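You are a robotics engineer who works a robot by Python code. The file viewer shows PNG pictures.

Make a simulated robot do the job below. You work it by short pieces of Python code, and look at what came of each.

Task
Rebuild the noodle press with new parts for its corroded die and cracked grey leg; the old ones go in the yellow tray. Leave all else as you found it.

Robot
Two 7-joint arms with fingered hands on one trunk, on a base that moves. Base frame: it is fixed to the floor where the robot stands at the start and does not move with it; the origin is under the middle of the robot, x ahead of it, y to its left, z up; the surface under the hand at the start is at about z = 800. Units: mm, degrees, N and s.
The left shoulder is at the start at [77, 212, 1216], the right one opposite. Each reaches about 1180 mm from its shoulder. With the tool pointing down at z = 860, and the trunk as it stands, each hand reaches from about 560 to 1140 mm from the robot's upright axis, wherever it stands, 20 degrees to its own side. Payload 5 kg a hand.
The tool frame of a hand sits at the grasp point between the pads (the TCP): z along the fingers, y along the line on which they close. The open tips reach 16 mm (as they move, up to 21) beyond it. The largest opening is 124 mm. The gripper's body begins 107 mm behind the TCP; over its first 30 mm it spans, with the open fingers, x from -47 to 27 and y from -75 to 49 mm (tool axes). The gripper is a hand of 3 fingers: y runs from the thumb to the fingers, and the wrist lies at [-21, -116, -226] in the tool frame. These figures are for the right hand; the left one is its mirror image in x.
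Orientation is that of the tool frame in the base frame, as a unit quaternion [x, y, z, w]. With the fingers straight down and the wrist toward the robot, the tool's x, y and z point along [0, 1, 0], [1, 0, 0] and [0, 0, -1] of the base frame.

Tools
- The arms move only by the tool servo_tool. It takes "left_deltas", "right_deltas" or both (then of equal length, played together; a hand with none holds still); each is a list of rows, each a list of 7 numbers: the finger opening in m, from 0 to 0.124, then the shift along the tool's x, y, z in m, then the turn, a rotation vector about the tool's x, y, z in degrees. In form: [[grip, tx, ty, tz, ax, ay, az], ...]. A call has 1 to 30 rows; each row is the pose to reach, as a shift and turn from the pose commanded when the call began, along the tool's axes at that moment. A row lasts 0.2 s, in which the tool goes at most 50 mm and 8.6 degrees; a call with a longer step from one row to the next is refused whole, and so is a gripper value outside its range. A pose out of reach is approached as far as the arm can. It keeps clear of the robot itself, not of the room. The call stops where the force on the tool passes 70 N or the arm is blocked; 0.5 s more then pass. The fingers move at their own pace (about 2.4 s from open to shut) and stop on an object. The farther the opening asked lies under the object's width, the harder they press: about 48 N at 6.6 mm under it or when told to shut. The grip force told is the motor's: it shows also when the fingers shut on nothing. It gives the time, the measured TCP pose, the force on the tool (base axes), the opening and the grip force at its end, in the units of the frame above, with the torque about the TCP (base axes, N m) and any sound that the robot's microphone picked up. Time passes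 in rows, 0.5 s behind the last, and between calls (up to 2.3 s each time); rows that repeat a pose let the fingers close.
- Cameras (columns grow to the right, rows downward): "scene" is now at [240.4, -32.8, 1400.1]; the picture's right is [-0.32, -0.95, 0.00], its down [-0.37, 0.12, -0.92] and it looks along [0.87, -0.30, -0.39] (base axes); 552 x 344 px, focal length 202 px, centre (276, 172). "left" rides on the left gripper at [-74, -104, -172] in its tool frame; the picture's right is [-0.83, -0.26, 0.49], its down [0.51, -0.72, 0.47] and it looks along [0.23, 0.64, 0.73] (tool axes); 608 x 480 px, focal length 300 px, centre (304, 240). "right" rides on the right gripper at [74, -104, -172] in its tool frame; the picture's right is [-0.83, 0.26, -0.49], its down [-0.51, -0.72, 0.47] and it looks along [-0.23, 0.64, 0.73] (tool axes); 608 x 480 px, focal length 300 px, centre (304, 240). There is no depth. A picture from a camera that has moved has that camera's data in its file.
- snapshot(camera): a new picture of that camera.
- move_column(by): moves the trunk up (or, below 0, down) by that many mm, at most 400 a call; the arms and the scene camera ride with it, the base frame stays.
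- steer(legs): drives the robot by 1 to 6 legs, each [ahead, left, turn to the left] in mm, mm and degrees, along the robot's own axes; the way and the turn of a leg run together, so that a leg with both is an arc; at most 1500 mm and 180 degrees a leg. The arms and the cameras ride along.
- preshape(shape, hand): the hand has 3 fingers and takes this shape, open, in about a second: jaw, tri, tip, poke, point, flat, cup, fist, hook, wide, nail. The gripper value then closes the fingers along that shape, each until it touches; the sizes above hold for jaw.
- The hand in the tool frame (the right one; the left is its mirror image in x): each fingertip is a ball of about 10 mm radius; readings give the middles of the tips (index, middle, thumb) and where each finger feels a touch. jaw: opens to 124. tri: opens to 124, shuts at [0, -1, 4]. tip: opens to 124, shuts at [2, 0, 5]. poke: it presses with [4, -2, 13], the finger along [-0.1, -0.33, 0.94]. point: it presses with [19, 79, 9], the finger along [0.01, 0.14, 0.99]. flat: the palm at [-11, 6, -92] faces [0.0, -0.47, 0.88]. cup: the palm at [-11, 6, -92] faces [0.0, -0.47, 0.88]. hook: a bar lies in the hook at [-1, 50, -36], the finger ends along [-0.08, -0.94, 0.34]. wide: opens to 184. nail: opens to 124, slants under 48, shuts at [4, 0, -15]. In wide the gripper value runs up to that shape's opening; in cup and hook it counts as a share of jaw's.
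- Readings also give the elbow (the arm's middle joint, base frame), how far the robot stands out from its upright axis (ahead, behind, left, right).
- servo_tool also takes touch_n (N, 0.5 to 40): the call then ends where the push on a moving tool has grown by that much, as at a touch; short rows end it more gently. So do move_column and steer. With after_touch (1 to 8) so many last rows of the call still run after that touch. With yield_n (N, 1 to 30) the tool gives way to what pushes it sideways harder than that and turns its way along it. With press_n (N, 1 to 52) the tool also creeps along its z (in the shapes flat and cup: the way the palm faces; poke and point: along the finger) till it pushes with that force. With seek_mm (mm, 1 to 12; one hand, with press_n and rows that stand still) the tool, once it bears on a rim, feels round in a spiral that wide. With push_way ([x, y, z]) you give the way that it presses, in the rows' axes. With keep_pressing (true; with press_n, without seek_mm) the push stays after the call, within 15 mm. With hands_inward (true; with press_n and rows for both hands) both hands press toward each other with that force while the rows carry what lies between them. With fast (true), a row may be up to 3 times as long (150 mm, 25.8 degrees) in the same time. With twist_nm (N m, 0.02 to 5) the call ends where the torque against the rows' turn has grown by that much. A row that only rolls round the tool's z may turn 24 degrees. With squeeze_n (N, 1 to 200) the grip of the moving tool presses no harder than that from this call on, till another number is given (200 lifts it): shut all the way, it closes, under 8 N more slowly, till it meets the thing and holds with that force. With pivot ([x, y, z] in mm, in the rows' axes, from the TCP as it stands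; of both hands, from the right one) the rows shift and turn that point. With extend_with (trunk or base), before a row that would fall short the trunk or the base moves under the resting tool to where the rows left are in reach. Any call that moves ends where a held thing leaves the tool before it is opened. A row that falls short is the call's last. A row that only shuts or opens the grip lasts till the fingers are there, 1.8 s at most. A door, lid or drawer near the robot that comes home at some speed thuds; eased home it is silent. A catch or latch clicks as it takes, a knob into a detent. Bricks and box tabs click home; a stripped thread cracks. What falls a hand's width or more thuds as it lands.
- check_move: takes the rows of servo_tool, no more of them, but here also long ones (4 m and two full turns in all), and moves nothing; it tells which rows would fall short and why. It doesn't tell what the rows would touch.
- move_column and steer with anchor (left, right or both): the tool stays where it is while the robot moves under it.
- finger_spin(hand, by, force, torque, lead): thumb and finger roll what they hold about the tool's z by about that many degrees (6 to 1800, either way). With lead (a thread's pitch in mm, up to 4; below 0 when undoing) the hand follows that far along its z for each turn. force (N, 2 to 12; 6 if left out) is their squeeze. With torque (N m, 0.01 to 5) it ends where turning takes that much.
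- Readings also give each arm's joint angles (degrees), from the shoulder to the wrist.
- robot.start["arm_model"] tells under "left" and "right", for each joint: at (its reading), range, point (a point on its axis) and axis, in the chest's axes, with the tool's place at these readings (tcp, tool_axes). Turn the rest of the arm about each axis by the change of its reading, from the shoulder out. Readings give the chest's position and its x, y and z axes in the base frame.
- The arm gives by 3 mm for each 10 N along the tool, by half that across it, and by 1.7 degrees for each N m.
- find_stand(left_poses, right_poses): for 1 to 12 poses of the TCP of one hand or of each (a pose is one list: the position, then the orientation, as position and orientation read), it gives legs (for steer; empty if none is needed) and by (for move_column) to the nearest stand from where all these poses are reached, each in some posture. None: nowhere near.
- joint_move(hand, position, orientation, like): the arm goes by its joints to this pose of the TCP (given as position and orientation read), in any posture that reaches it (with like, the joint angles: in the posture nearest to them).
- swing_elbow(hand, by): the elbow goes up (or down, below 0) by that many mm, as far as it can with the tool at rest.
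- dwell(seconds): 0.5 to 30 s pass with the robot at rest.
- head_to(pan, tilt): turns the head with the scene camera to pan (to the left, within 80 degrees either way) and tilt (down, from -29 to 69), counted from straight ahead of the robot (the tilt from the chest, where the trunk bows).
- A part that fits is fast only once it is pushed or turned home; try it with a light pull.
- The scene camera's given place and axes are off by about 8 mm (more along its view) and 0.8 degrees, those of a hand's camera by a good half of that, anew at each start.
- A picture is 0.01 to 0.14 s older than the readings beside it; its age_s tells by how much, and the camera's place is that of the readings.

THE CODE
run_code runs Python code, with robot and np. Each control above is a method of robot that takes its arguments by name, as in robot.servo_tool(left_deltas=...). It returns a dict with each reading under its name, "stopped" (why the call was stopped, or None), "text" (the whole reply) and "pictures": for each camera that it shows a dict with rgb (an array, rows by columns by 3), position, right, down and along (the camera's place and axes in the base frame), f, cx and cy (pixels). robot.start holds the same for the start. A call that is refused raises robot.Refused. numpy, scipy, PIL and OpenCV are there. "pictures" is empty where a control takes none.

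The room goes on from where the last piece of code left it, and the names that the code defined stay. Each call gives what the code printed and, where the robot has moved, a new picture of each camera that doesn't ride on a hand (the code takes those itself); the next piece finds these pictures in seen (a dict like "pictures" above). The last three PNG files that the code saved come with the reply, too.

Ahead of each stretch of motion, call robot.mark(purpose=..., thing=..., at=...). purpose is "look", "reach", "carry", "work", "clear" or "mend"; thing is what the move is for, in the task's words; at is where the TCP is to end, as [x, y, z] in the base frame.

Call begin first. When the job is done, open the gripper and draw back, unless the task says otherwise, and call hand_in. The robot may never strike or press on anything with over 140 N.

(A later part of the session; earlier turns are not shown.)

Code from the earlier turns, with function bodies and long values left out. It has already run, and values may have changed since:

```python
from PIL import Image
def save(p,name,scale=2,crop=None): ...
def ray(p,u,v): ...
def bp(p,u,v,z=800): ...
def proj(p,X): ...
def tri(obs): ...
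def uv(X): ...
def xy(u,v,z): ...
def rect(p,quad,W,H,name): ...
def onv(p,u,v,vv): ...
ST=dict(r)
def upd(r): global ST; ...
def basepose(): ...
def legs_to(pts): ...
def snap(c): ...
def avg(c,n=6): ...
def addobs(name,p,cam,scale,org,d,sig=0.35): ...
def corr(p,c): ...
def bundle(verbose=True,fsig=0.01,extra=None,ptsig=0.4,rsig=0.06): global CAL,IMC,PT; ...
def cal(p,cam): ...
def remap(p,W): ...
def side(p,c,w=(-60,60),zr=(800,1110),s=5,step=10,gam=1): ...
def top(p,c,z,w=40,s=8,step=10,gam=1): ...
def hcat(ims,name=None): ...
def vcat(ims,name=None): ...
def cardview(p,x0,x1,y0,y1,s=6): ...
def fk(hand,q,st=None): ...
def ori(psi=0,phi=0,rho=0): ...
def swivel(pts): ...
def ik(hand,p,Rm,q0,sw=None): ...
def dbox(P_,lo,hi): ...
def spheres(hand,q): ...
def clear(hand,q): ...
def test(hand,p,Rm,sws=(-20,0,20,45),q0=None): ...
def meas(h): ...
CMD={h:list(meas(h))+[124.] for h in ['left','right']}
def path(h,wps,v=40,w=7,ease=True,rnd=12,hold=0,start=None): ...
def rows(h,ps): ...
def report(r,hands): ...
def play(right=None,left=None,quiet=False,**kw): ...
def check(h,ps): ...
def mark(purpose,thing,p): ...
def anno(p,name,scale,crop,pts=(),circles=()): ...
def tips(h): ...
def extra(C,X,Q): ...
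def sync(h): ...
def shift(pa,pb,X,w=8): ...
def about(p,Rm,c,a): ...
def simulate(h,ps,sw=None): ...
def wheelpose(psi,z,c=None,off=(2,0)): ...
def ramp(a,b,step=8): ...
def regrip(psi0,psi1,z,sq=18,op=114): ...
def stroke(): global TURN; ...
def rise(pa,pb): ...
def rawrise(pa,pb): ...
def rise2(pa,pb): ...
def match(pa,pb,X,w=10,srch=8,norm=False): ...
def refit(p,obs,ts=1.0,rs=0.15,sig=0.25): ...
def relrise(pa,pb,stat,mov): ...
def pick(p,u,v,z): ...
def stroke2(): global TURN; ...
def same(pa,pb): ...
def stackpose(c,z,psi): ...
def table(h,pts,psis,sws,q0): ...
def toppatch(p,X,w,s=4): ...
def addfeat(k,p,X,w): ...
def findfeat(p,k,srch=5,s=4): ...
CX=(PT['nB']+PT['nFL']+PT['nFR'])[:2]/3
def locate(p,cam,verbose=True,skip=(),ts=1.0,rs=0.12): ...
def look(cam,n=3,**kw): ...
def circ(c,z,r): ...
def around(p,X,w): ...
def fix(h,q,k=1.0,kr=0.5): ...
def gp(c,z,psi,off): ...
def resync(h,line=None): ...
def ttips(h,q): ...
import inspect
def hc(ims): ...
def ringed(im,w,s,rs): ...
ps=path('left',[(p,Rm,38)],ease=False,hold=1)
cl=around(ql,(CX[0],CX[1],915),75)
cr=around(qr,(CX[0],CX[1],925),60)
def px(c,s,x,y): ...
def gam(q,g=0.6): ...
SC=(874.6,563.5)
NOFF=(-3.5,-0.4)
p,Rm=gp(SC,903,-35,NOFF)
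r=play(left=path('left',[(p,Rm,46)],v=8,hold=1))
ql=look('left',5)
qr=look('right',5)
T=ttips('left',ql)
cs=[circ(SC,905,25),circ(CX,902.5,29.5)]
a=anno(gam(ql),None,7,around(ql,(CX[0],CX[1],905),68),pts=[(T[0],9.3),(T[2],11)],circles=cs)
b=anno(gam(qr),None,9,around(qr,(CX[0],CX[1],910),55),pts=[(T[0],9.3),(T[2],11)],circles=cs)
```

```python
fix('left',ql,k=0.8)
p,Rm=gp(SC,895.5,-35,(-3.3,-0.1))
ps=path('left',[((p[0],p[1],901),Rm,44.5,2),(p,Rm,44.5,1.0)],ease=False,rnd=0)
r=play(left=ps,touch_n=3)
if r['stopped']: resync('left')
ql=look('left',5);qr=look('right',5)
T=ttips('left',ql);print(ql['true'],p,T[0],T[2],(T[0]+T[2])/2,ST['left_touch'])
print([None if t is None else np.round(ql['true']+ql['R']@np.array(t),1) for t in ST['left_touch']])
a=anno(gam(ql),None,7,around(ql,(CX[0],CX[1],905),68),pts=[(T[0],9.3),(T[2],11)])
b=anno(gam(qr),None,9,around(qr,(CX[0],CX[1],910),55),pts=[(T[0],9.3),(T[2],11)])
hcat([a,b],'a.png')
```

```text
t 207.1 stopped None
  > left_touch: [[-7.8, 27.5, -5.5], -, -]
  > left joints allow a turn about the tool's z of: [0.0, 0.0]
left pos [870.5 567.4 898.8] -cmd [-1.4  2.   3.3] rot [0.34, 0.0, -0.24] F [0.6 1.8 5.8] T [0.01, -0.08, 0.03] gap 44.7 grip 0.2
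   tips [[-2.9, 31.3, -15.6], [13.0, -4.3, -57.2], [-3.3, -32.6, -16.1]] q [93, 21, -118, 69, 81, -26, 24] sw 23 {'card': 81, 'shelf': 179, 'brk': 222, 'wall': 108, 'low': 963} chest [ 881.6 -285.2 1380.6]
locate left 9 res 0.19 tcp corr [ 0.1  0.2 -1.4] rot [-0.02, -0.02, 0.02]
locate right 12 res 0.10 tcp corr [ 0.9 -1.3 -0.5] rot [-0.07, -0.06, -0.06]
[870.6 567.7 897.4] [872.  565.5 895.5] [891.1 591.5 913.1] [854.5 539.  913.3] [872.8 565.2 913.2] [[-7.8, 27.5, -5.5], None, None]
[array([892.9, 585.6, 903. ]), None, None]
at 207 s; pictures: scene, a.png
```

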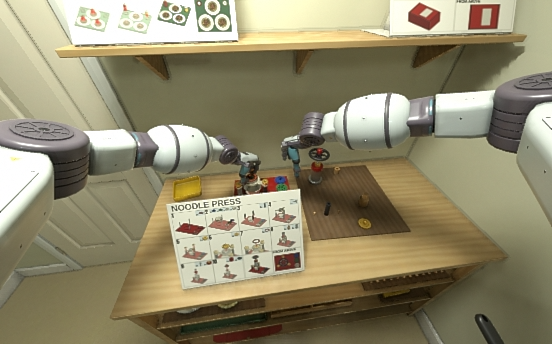

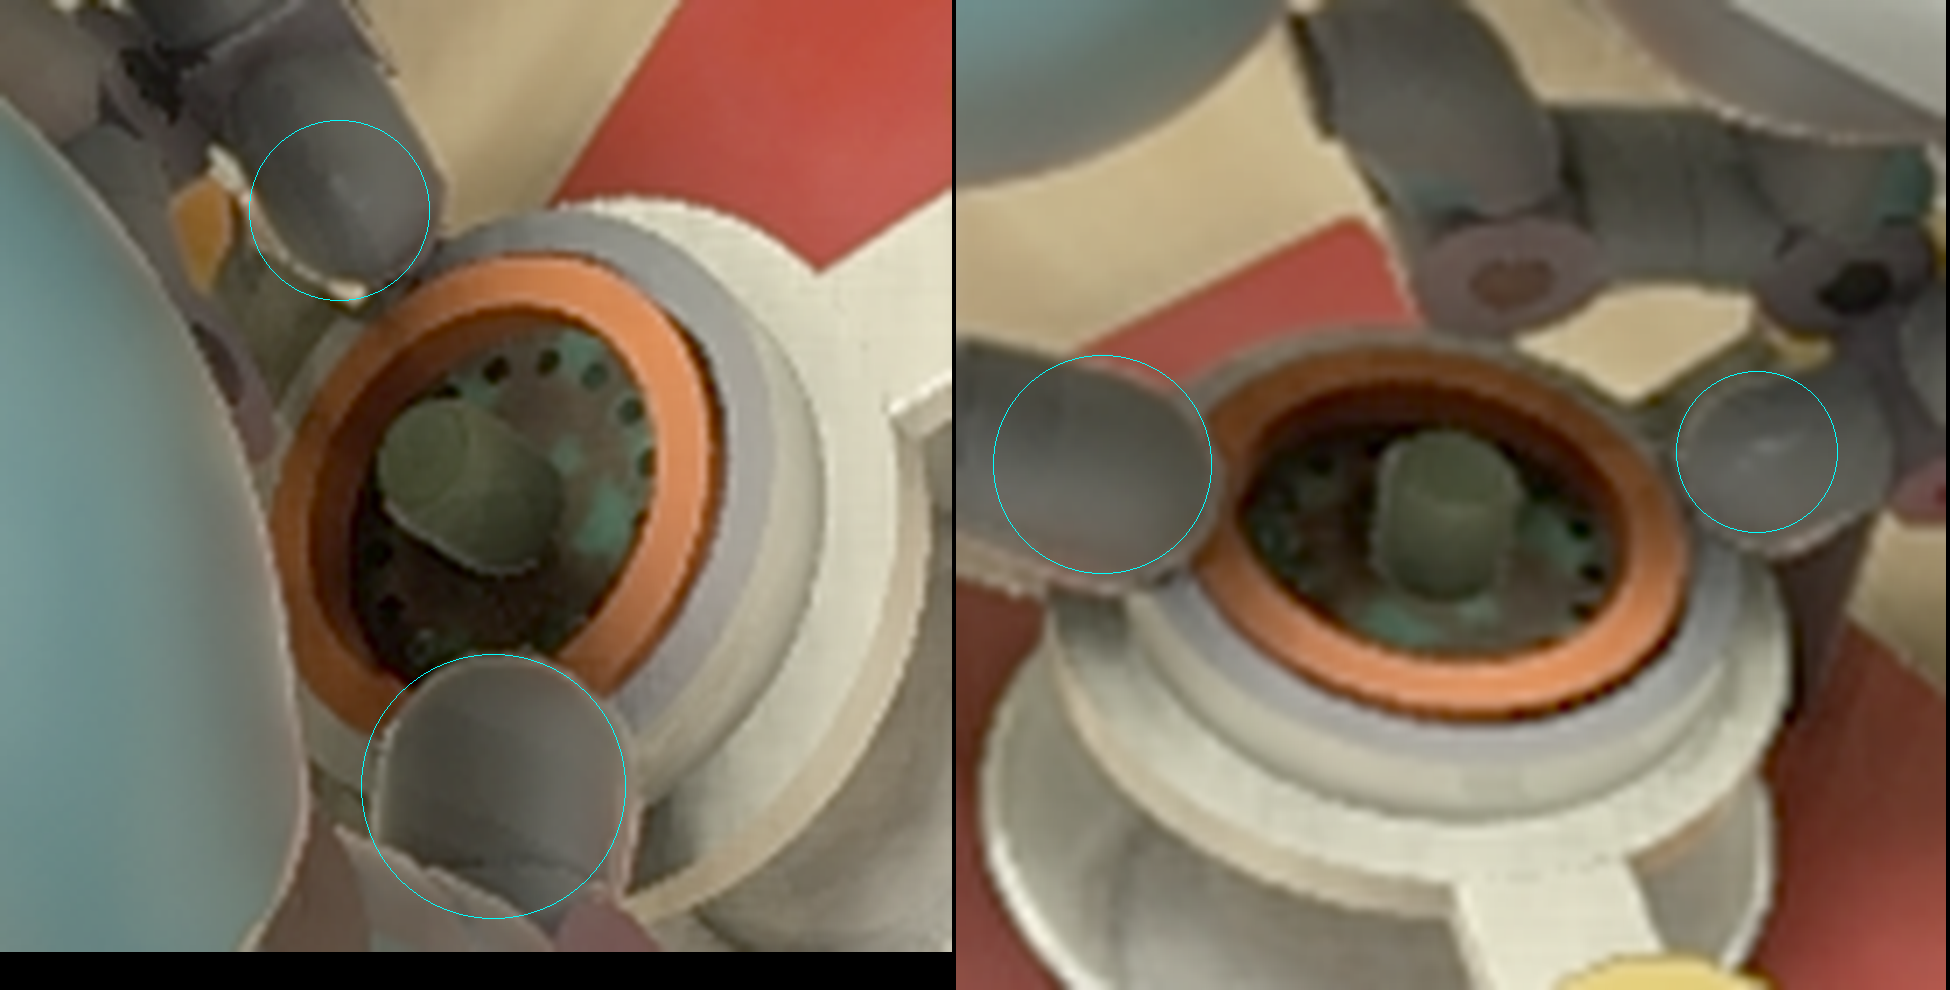

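```python
p=CMD['left'][0]+np.array([0.8,-0.6,1.0]);Rm=CMD['left'][1]
mark('reach','red seal',p)
r=play(left=[(p,Rm,36),(p,Rm,25),(p,Rm,25),(p,Rm,25),(p,Rm,25)],squeeze_n=6)
def peek(h='left',z=905,c=CX,n=5,rad=(9.3,11)):
    global ql,qr
    ql=look('left',n);qr=look('right',n);q=ql if h=='left' else qr
    T=ttips(h,q);print('true',q['true'],'cmd',CMD[h][0],'tips',T[0],T[2],'mid',(T[0]+T[2])/2)
    print('touch',ST[h+'_touch'],[None if t is None else np.round(q['true']+q['R']@np.array(t),1) for t in ST[h+'_touch']])
    wl,wr=(68,55) if h=='left' else (55,68)
    a=anno(gam(ql),None,480/wl,around(ql,(c[0],c[1],z),wl))
    b=anno(gam(qr),None,480/wr,around(qr,(c[0],c[1],z),wr))
    hcat([a,b],'a.png')
peek()
```

```text
t 208.8 stopped None
  > left_mean force: [-0.42, 1.63, 4.5]
  > left_touch: [[-5.0, 23.7, -5.9], -, [-7.2, -24.2, -6.1]]
  > right_mean force: [-0.05, -0.12, -0.02]
  > left joints allow a turn about the tool's z of: [0.0, 0.0]
left pos [872.5 566.5 897.9] -cmd [-0.3  1.6  1.4] rot [0.23, 0.0, -0.4] F [-1.1  1.5  2.8] T [-0.04, -0.01, 0.0] gap 38.9 grip 6.1
   tips [[-4.1, 29.1, -15.4], [13.4, -4.6, -69.0], [-2.7, -30.0, -16.1]] q [93, 21, -117, 69, 81, -26, 24] sw 23 {'card': 81, 'shelf': 179, 'brk': 222, 'wall': 108, 'low': 963} chest [ 881.4 -285.3 1380.5]
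locate left 9 res 0.18 tcp corr [ 0.1  0.2 -1.4] rot [-0.02, -0.02, 0.03]
locate right 11 res 0.10 tcp corr [ 1.  -1.4 -0.4] rot [-0.08, -0.06, -0.06]
true [872.6 566.6 896.5] cmd [872.8 564.9 896.5] tips [892.8 587.9 912. ] [857.4 540.6 912.5] mid [875.1 564.2 912.2]
touch [[-5.0, 23.7, -5.9], None, [-7.2, -24.2, -6.1]] [array([890.4, 583. , 902.4]), None, array([864.4, 542.7, 902.5])]
at 209 s; pictures: scene, a.png
```

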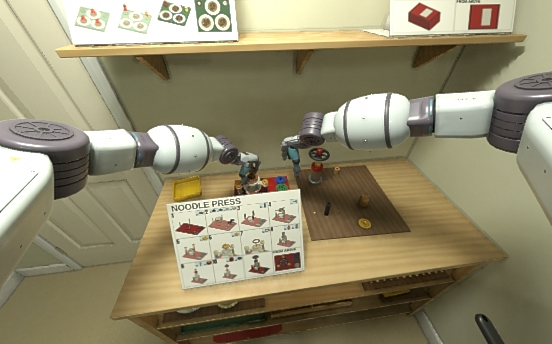

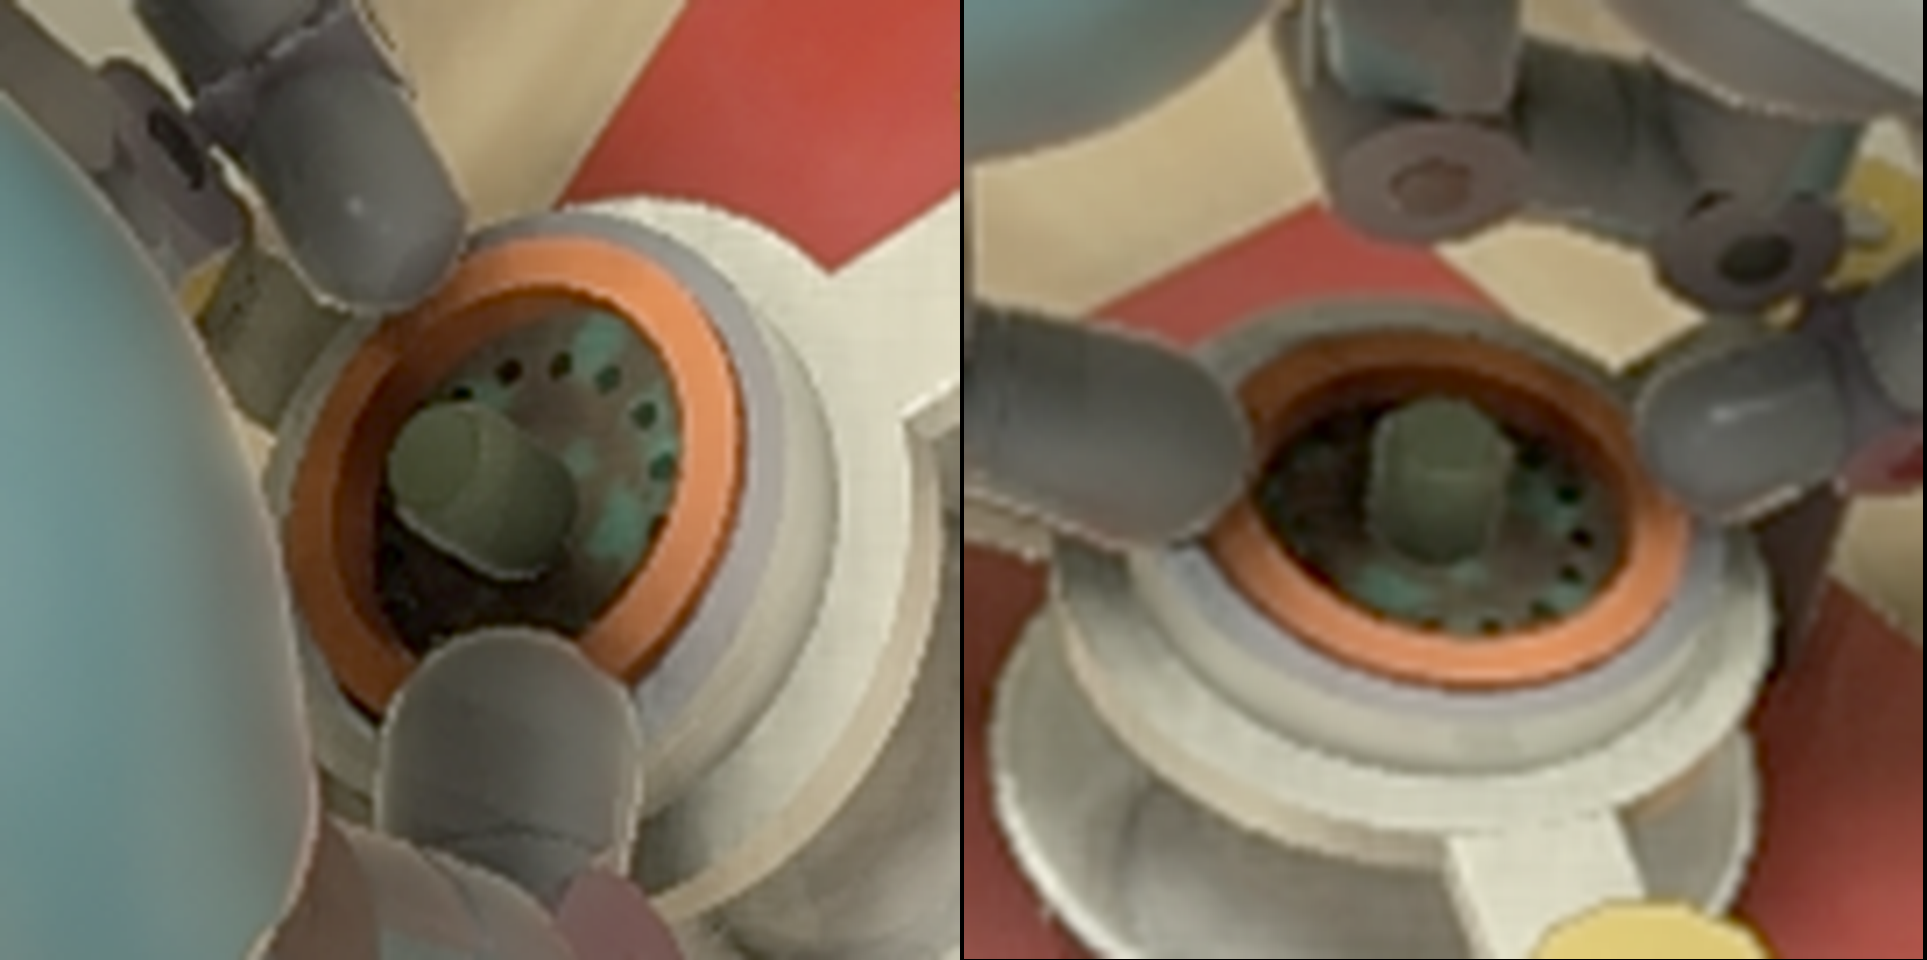

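```python
p=CMD['left'][0];Rm=CMD['left'][1]
mark('carry','red seal',p+[0,0,10])
r=play(left=path('left',[(p+[0,0,10],Rm,25)],v=2.5))
peek(z=910)
```

```text
t 210.3 stopped None
  > left_touch: [[-5.1, 24.1, -6.5], -, [-3.2, -23.1, -5.8]]
  > left joints allow a turn about the tool's z of: [0.0, 0.0]
left pos [872.2 565.7 906.6] -cmd [-0.6  0.8  0.1] rot [0.23, 0.12, -0.4] F [-0.5  0.3 -0.5] T [0.02, -0.01, -0.03] gap 38.4 grip 6.3
   tips [[-4.1, 29.1, -15.4], [12.7, -2.8, -71.3], [-2.7, -30.0, -16.1]] q [94, 21, -117, 70, 81, -27, 24] sw 23 {'card': 88, 'shelf': 172, 'brk': 216, 'wall': 108, 'low': 973} chest [ 881.5 -284.9 1380.5]
locate left 10 res 0.19 tcp corr [1.3 0.5 0.9] rot [0.01, 0.03, -0.07]
locate right 11 res 0.14 tcp corr [ 0.  -0.4 -0.6] rot [0.01, 0.02, -0.11]
true [873.5 566.2 907.5] cmd [872.8 564.9 906.5] tips [893.7 587.5 922.9] [858.4 540.1 923.5] mid [876.  563.8 923.2]
touch [[-5.1, 24.1, -6.5], None, [-3.2, -23.1, -5.8]] [array([891.6, 582.9, 914. ]), None, array([862.7, 545.5, 913.2])]
at 210 s; pictures: scene, a.png
```

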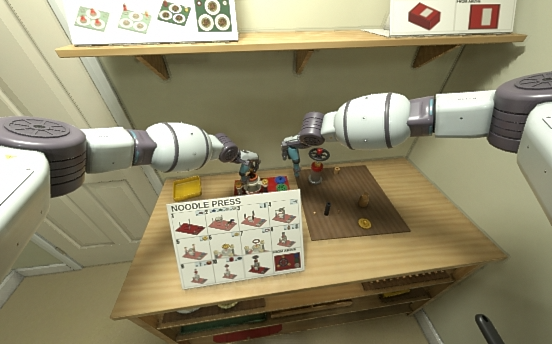

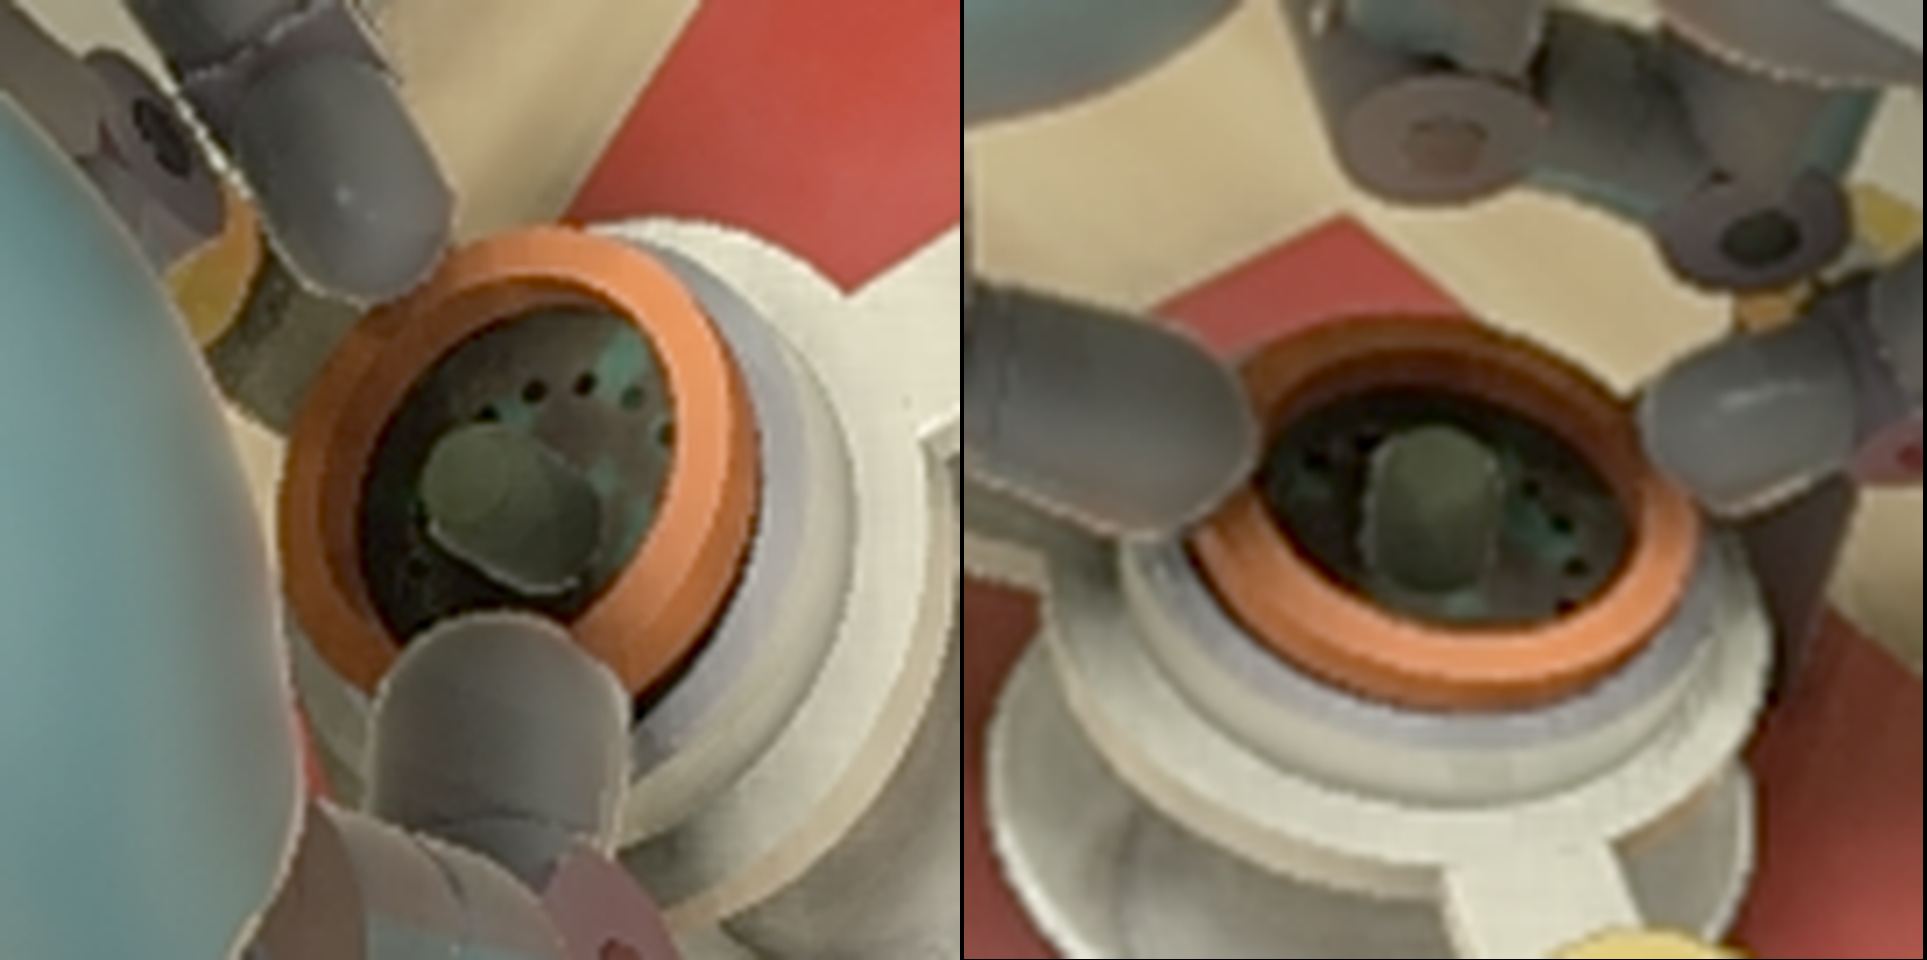

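```python
SEAL=dict(off=(-3.5,0.4),g=38.5)
print(list(IMC.keys())[:80])
sc=cal(avg('scene',6),'scene')
hcat([top(qr,(700,570),812,w=240,s=2,step=40),top(sc,(700,570),805,w=240,s=2,step=40)],'a.png')
for c in [(745,585),(700,500),(690,600)]:
    for psi in (-35,-20):
        p,Rm=gp(c,806,psi,SEAL['off']);print(c,psi,end=' ');simulate('left',path('left',[((p[0],p[1],930),Rm,None),(p,Rm,None)]))
```

```text
['R5', 'L5', 'L4', 'R4', 'L3', 'R3', 'L', 'R', 'S5', 'S3', 'S', 'R6', 'L6', 'R38', 'L36', 'L23', 'L11', 'R36', 'R35', 'R27', 'L13']
(745, 585) -35 left n 8 worst {'card': 23, 'shelf': 165, 'brk': 201, 'wall': 87, 'low': 870} ikerr 0.0 qend [  84.   26. -115.   57.  103.  -21.   -8.]
(745, 585) -20 left n 8 worst {'card': 15, 'shelf': 168, 'brk': 206, 'wall': 87, 'low': 870} ikerr 0.0 qend [  85.   26. -116.   62.   69.  -24.   37.]
(700, 500) -35 left n 10 worst {'card': 17, 'shelf': 175, 'brk': 216, 'wall': 114, 'low': 870} ikerr 0.0 qend [  86.   38. -116.   76.   77.  -19.   15.]
(700, 500) -20 left n 10 worst {'card': -4, 'shelf': 175, 'brk': 217, 'wall': 114, 'low': 870} ikerr 0.0 qend [  86.   38. -117.   80.   49.  -26.   56.]
(690, 600) -35 left n 10 worst {'card': 44, 'shelf': 163, 'brk': 197, 'wall': 72, 'low': 870} ikerr 0.0 qend [  83.   27. -113.   51.  116.  -23.  -24.]
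(690, 600) -20 left n 10 worst {'card': 34, 'shelf': 167, 'brk': 201, 'wall': 72, 'low': 870} ikerr 0.0 qend [  84.   28. -114.   58.   81.  -22.   23.]
at 210 s; pictures: a.png
```

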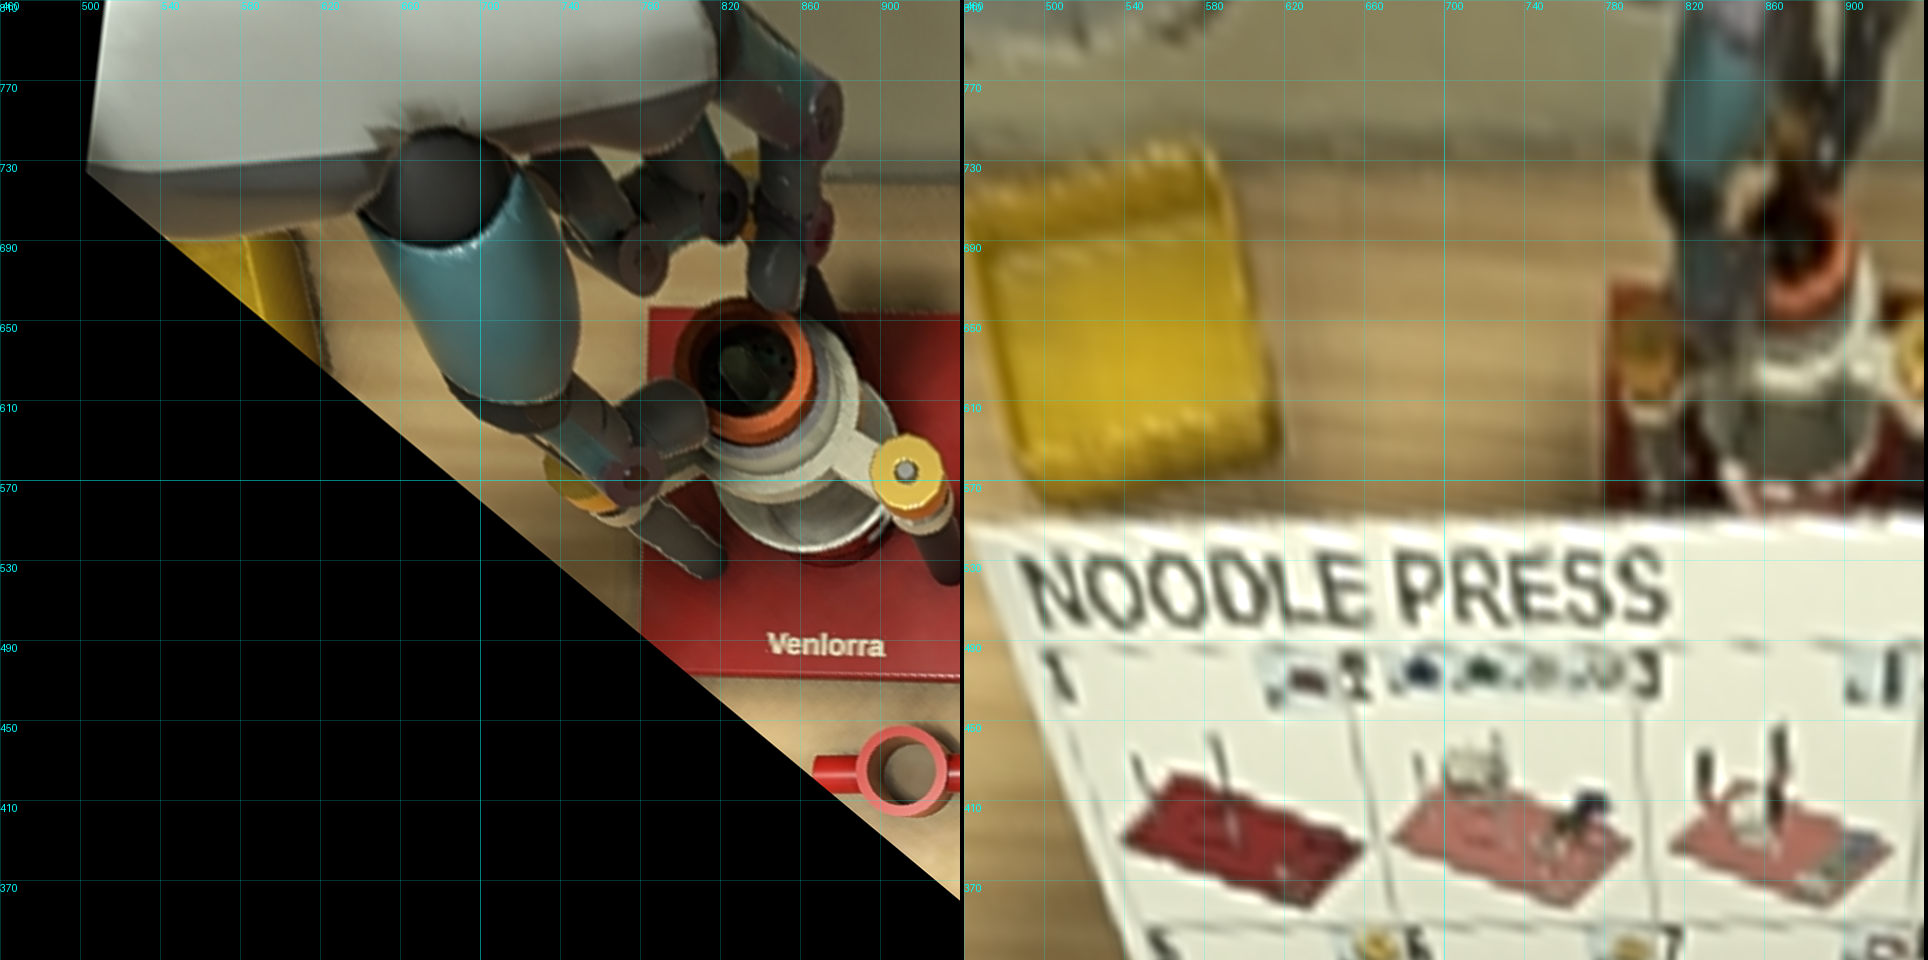

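```python
SP=(705,600)
p0=CMD['left'][0];p,Rm=gp(SP,811,-35,SEAL['off'])
mark('carry','red seal',(p[0],p[1],801))
ps=path('left',[((p0[0],p0[1],934),Rm,25,14),((p[0]+25,p[1]-5,930),Rm,25,28),((p[0],p[1],870),Rm,25,28),(p,Rm,25,20)],rnd=8)
simulate('left',ps)
r=play(left=ps)
ql=look('left',5);print(ql['true'],ST['left_touch'])
Image.fromarray(ql['rgb']).resize((1216,960),Image.LANCZOS).save('a.png')
```

```text
left n 15 worst {'card': 41, 'shelf': 155, 'brk': 192, 'wall': 72, 'low': 875} ikerr 0.0 qend [  84.   27. -114.   52.  113.  -23.  -20.]
t 213.8 stopped None
  > left_touch: [[-5.7, 24.6, -5.9], -, [-2.0, -22.8, -5.6]]
  > left joints allow a turn about the tool's z of: [30.0, 0.0]
left pos [700.9 604.3 810.2] -cmd [-1.   2.6 -0.8] rot [0.23, 0.12, -0.4] F [-1.4  0.4  0.5] T [0.0, 0.01, 0.03] gap 38.4 grip 6.5
   tips [[-4.1, 29.1, -15.4], [12.7, -2.8, -71.3], [-2.7, -30.0, -16.1]] q [80, 28, -105, 52, 105, -26, -19] sw 15 {'card': 36, 'shelf': 258, 'brk': 289, 'wall': 70, 'low': 876} chest [ 881.6 -284.6 1380.3]
locate left too few []
[700.9 604.3 810.2] [[-5.7, 24.6, -5.9], None, [-2.0, -22.8, -5.6]]
at 214 s; pictures: scene, a.png
```

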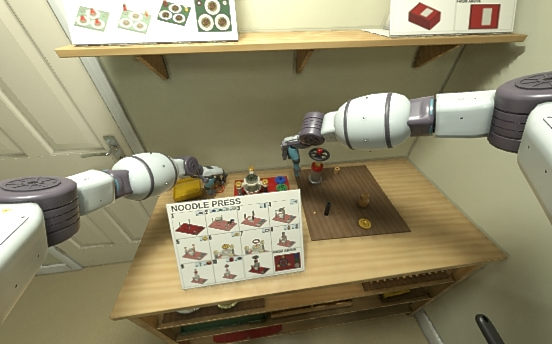

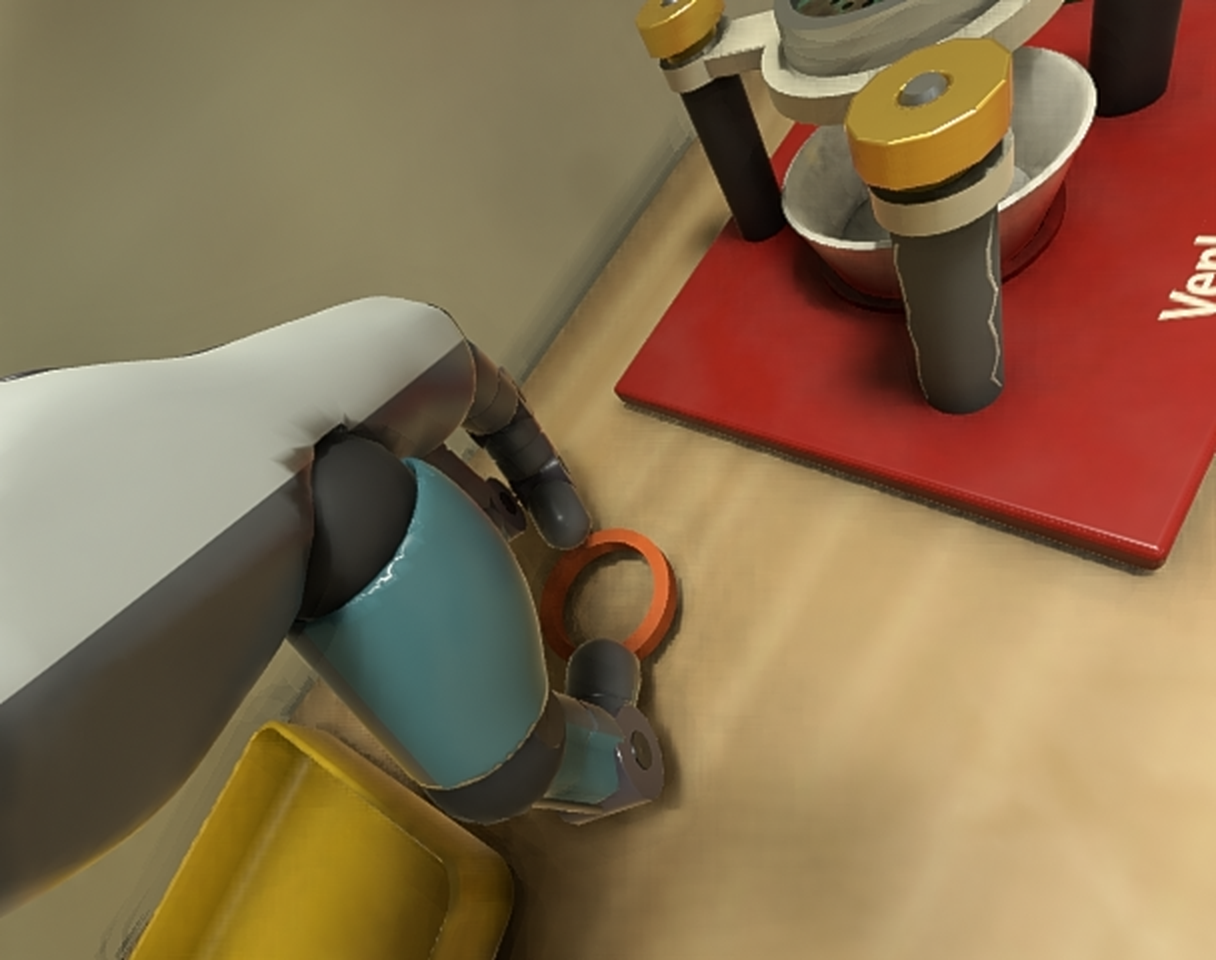

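```python
IMC['Lseal']=ql
p=CMD['left'][0];Rm=CMD['left'][1]
r=play(left=path('left',[((p[0],p[1],804),Rm,25,2.5),((p[0],p[1],797),Rm,25,1.2)],ease=False,rnd=0),touch_n=2.5)
if r['stopped']: resync('left')
ql=look('left',5);qr=look('right',5)
hcat([anno(gam(ql),None,7,around(ql,(SP[0],SP[1],805),68)),anno(gam(qr),None,9,around(qr,(SP[0],SP[1],805),50))],'a.png')
```

```text
t 216.0 stopped stopped in row 9 (left hand): the force on the tool changed by as much as was asked; the commanded pose now lies on the row's line, as far along as the tool got
  > left_touch: [[-5.1, 23.7, -5.9], -, [-1.9, -24.1, -6.5]]
  > left joints allow a turn about the tool's z of: [30.0, 0.0]
  > stopped in row 9 (left hand): the force on the tool changed by as much as was asked; the commanded pose now lies on the row's line, as far along as the tool got
left pos [701.8 604.1 799.1] -cmd [-0.1  2.4  2.1] rot [0.23, 0.12, -0.4] F [0.8 0.4 0.7] T [0.03, -0.0, -0.02] gap 38.5 grip 6.2
   tips [[-4.1, 29.1, -15.4], [12.7, -2.8, -71.3], [-2.7, -30.0, -16.1]] q [79, 27, -104, 51, 105, -26, -20] sw 14 {'card': 28, 'shelf': 269, 'brk': 298, 'wall': 70, 'low': 864} chest [ 882.1 -284.  1379.6]
locate left too few []
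locate right 13 res 0.10 tcp corr [-0.  -0.3 -0.5] rot [0.02, 0.03, -0.14]
at 216 s; pictures: scene, a.png
```

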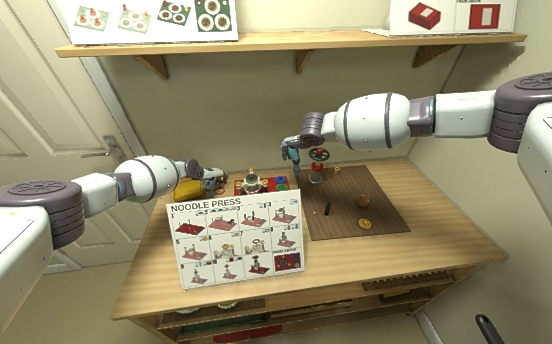

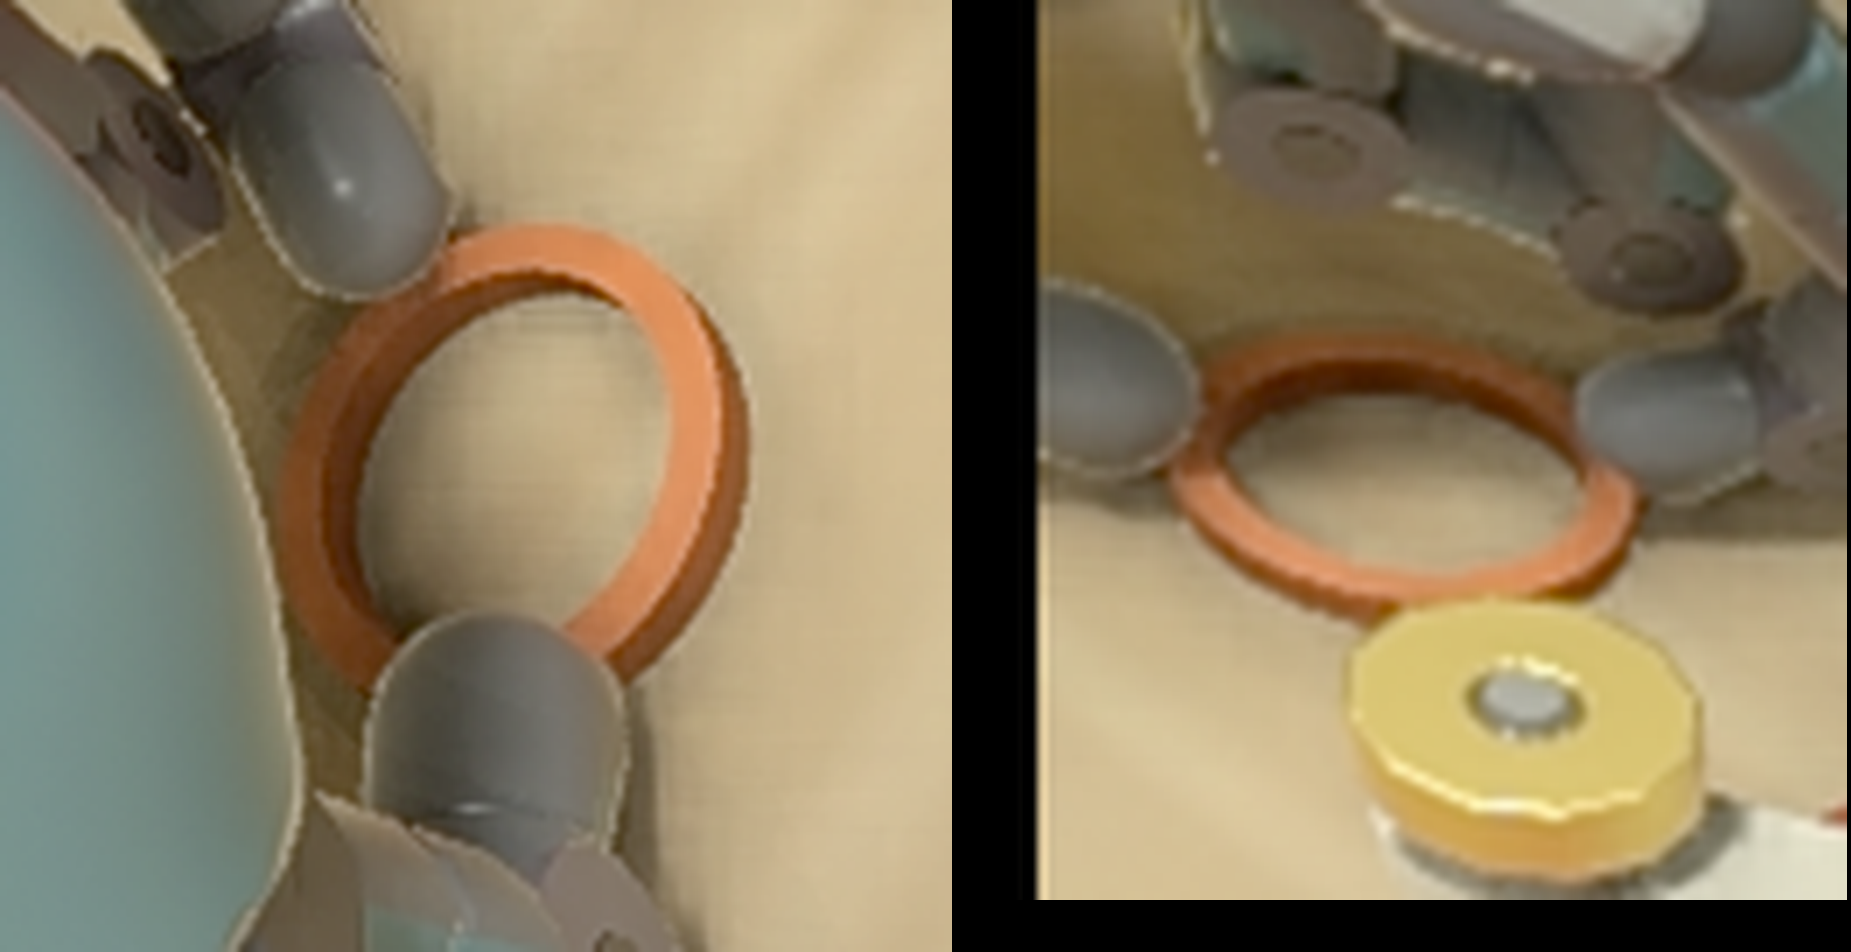

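```python
SEAL['park']=CMD['left'][0].copy();SEAL['parkm']=meas('left')[0].copy();SEAL['R']=CMD['left'][1].copy();IMC['Lsealpark']=ql;IMC['Rsealpark']=qr
p=CMD['left'][0];Rm=CMD['left'][1]
mark('clear','red seal',p+[0,0,30])
r=play(left=[(p,Rm,44),(p,Rm,48),(p+[0,0,1],Rm,48)],quiet=True)
IMC['Lsealfree']=look('left',5)
pg,Rg=gp(SC,912,-35,(-3.6,-0.4))
mark('reach','corroded die',(pg[0],pg[1],894))
ps=path('left',[(p+[0,0,25],Rm,48,14),((p[0]+20,p[1]-5,925),Rg,48,35),((pg[0],pg[1],932),Rg,26,35),(pg,Rg,24,12)],rnd=8,hold=1)
simulate('left',ps)
r=play(left=ps)
peek(z=915)
```

```text
locate left too few []
left n 14 worst {'card': 31, 'shelf': 172, 'brk': 206, 'wall': 72, 'low': 869} ikerr 0.0 qend [  90.   23. -109.   70.   76.  -32.   23.]
t 220.9 stopped None
  > left joints allow a turn about the tool's z of: [0.0, 0.0]
left pos [871.3 568.7 910.9] -cmd [-0.5  2.9 -1.1] rot [0.23, 0.12, -0.4] F [ 0.3  0.3 -0.6] T [-0.01, 0.0, 0.03] gap 24.6 grip 0.1
   tips [[-5.1, 21.8, -14.3], [13.2, -3.9, -57.3], [-3.0, -22.4, -16.7]] q [94, 22, -117, 70, 82, -27, 24] sw 23 {'card': 91, 'shelf': 169, 'brk': 212, 'wall': 106, 'low': 976} chest [ 882.4 -284.  1379.7]
locate left 10 res 0.12 tcp corr [ 0.4 -0.4  0.7] rot [0.09, 0.02, -0.02]
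locate right 12 res 0.14 tcp corr [ 0.1 -0.3 -0.4] rot [0.01, 0.02, -0.12]
true [871.7 568.4 911.6] cmd [871.9 565.9 912. ] tips [888.5 583.2 926. ] [861.2 548.3 928.3] mid [874.9 565.7 927.1]
touch [[-5.1, 23.7, -5.9], None, [-1.9, -24.1, -6.5]] [array([889.6, 584.7, 917.6]), None, array([859.3, 547.6, 918.1])]
at 221 s; pictures: scene, a.png
```

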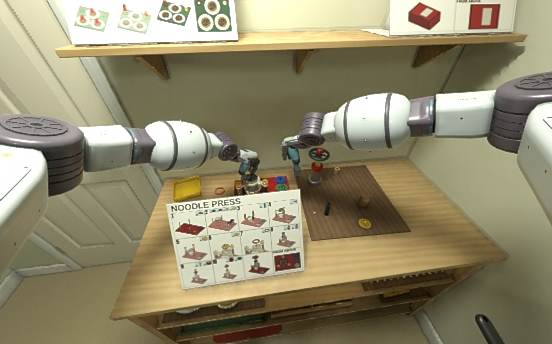

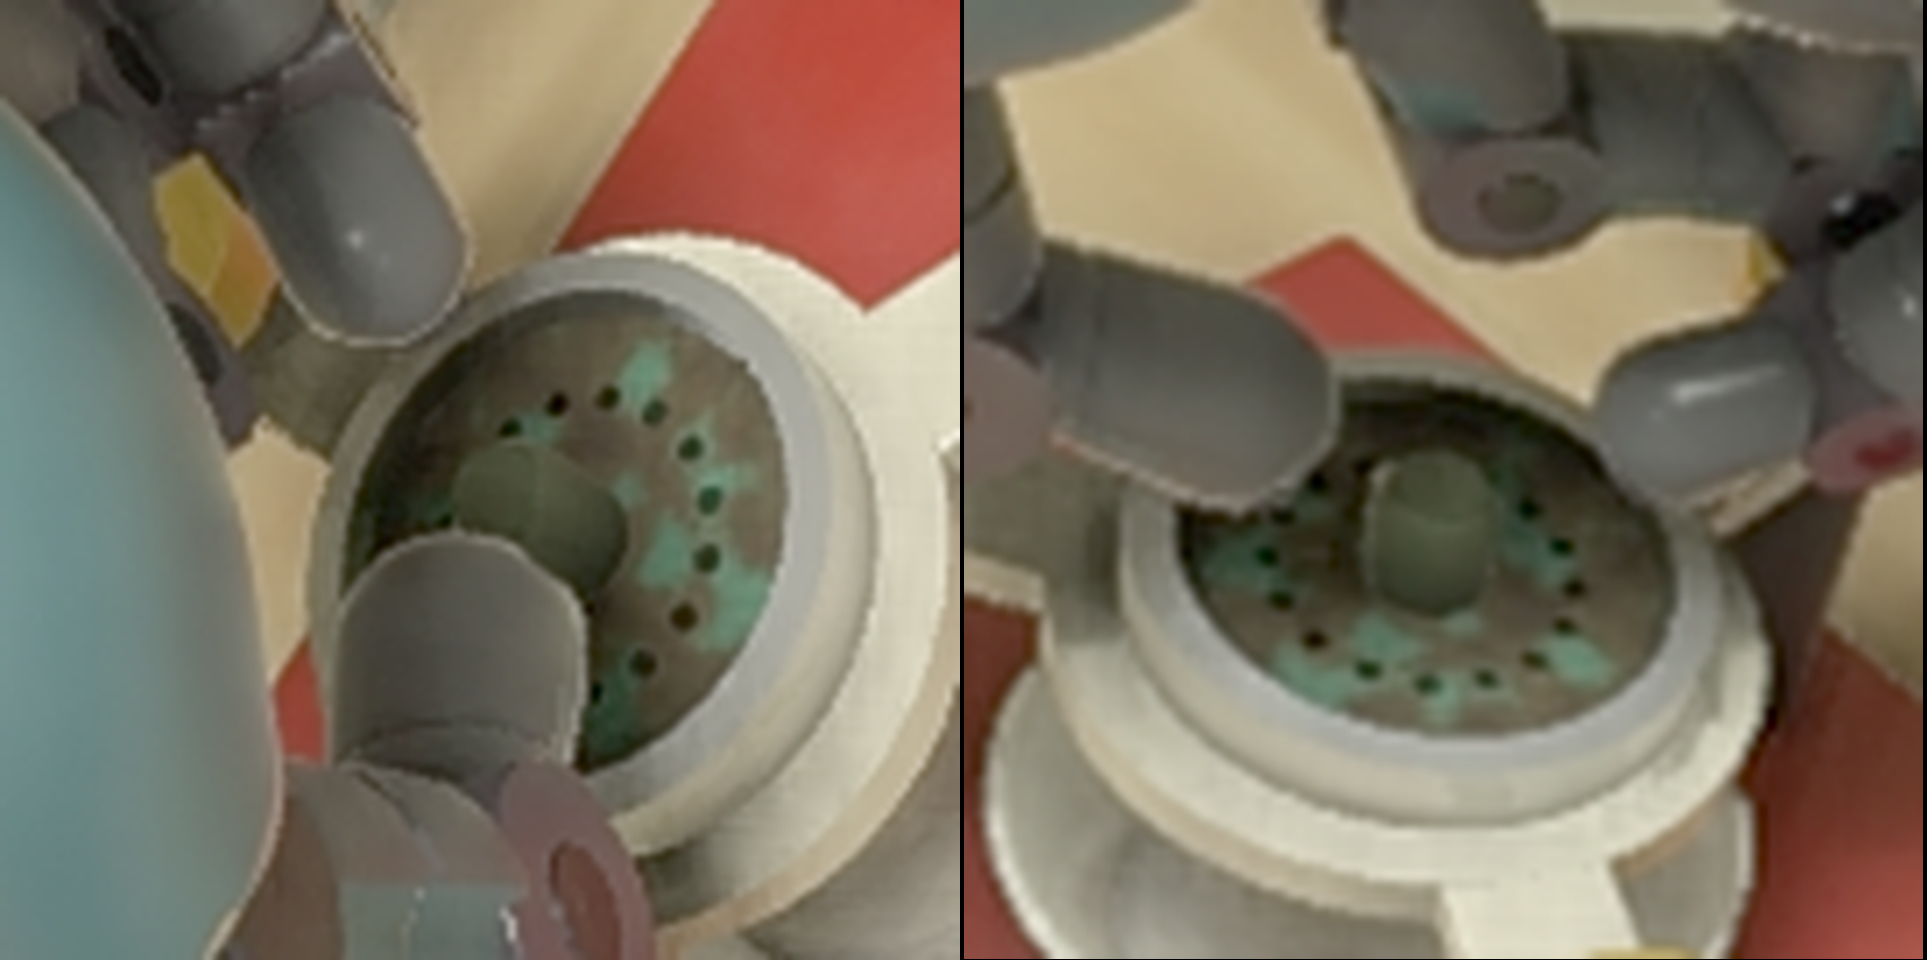

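```python
IMC['Ldie']=ql;IMC['Rdie']=qr
row1=hc([ringed(top(q,CX,z,w=32,s=10,gam=0.6),32,10,rs) for q in (ql,) for z,rs in ((898.5,(6,17)),(902.5,(25.5,29.5)),(914,(5,)))])
row2=hc([ringed(top(q,CX,z,w=32,s=10,gam=0.6),32,10,rs) for q in (qr,) for z,rs in ((898.5,(6,17)),(902.5,(25.5,29.5)),(914,(5,)))])
vcat([row1,row2],'a.png')
```

```text
at 221 s; pictures: a.png
```

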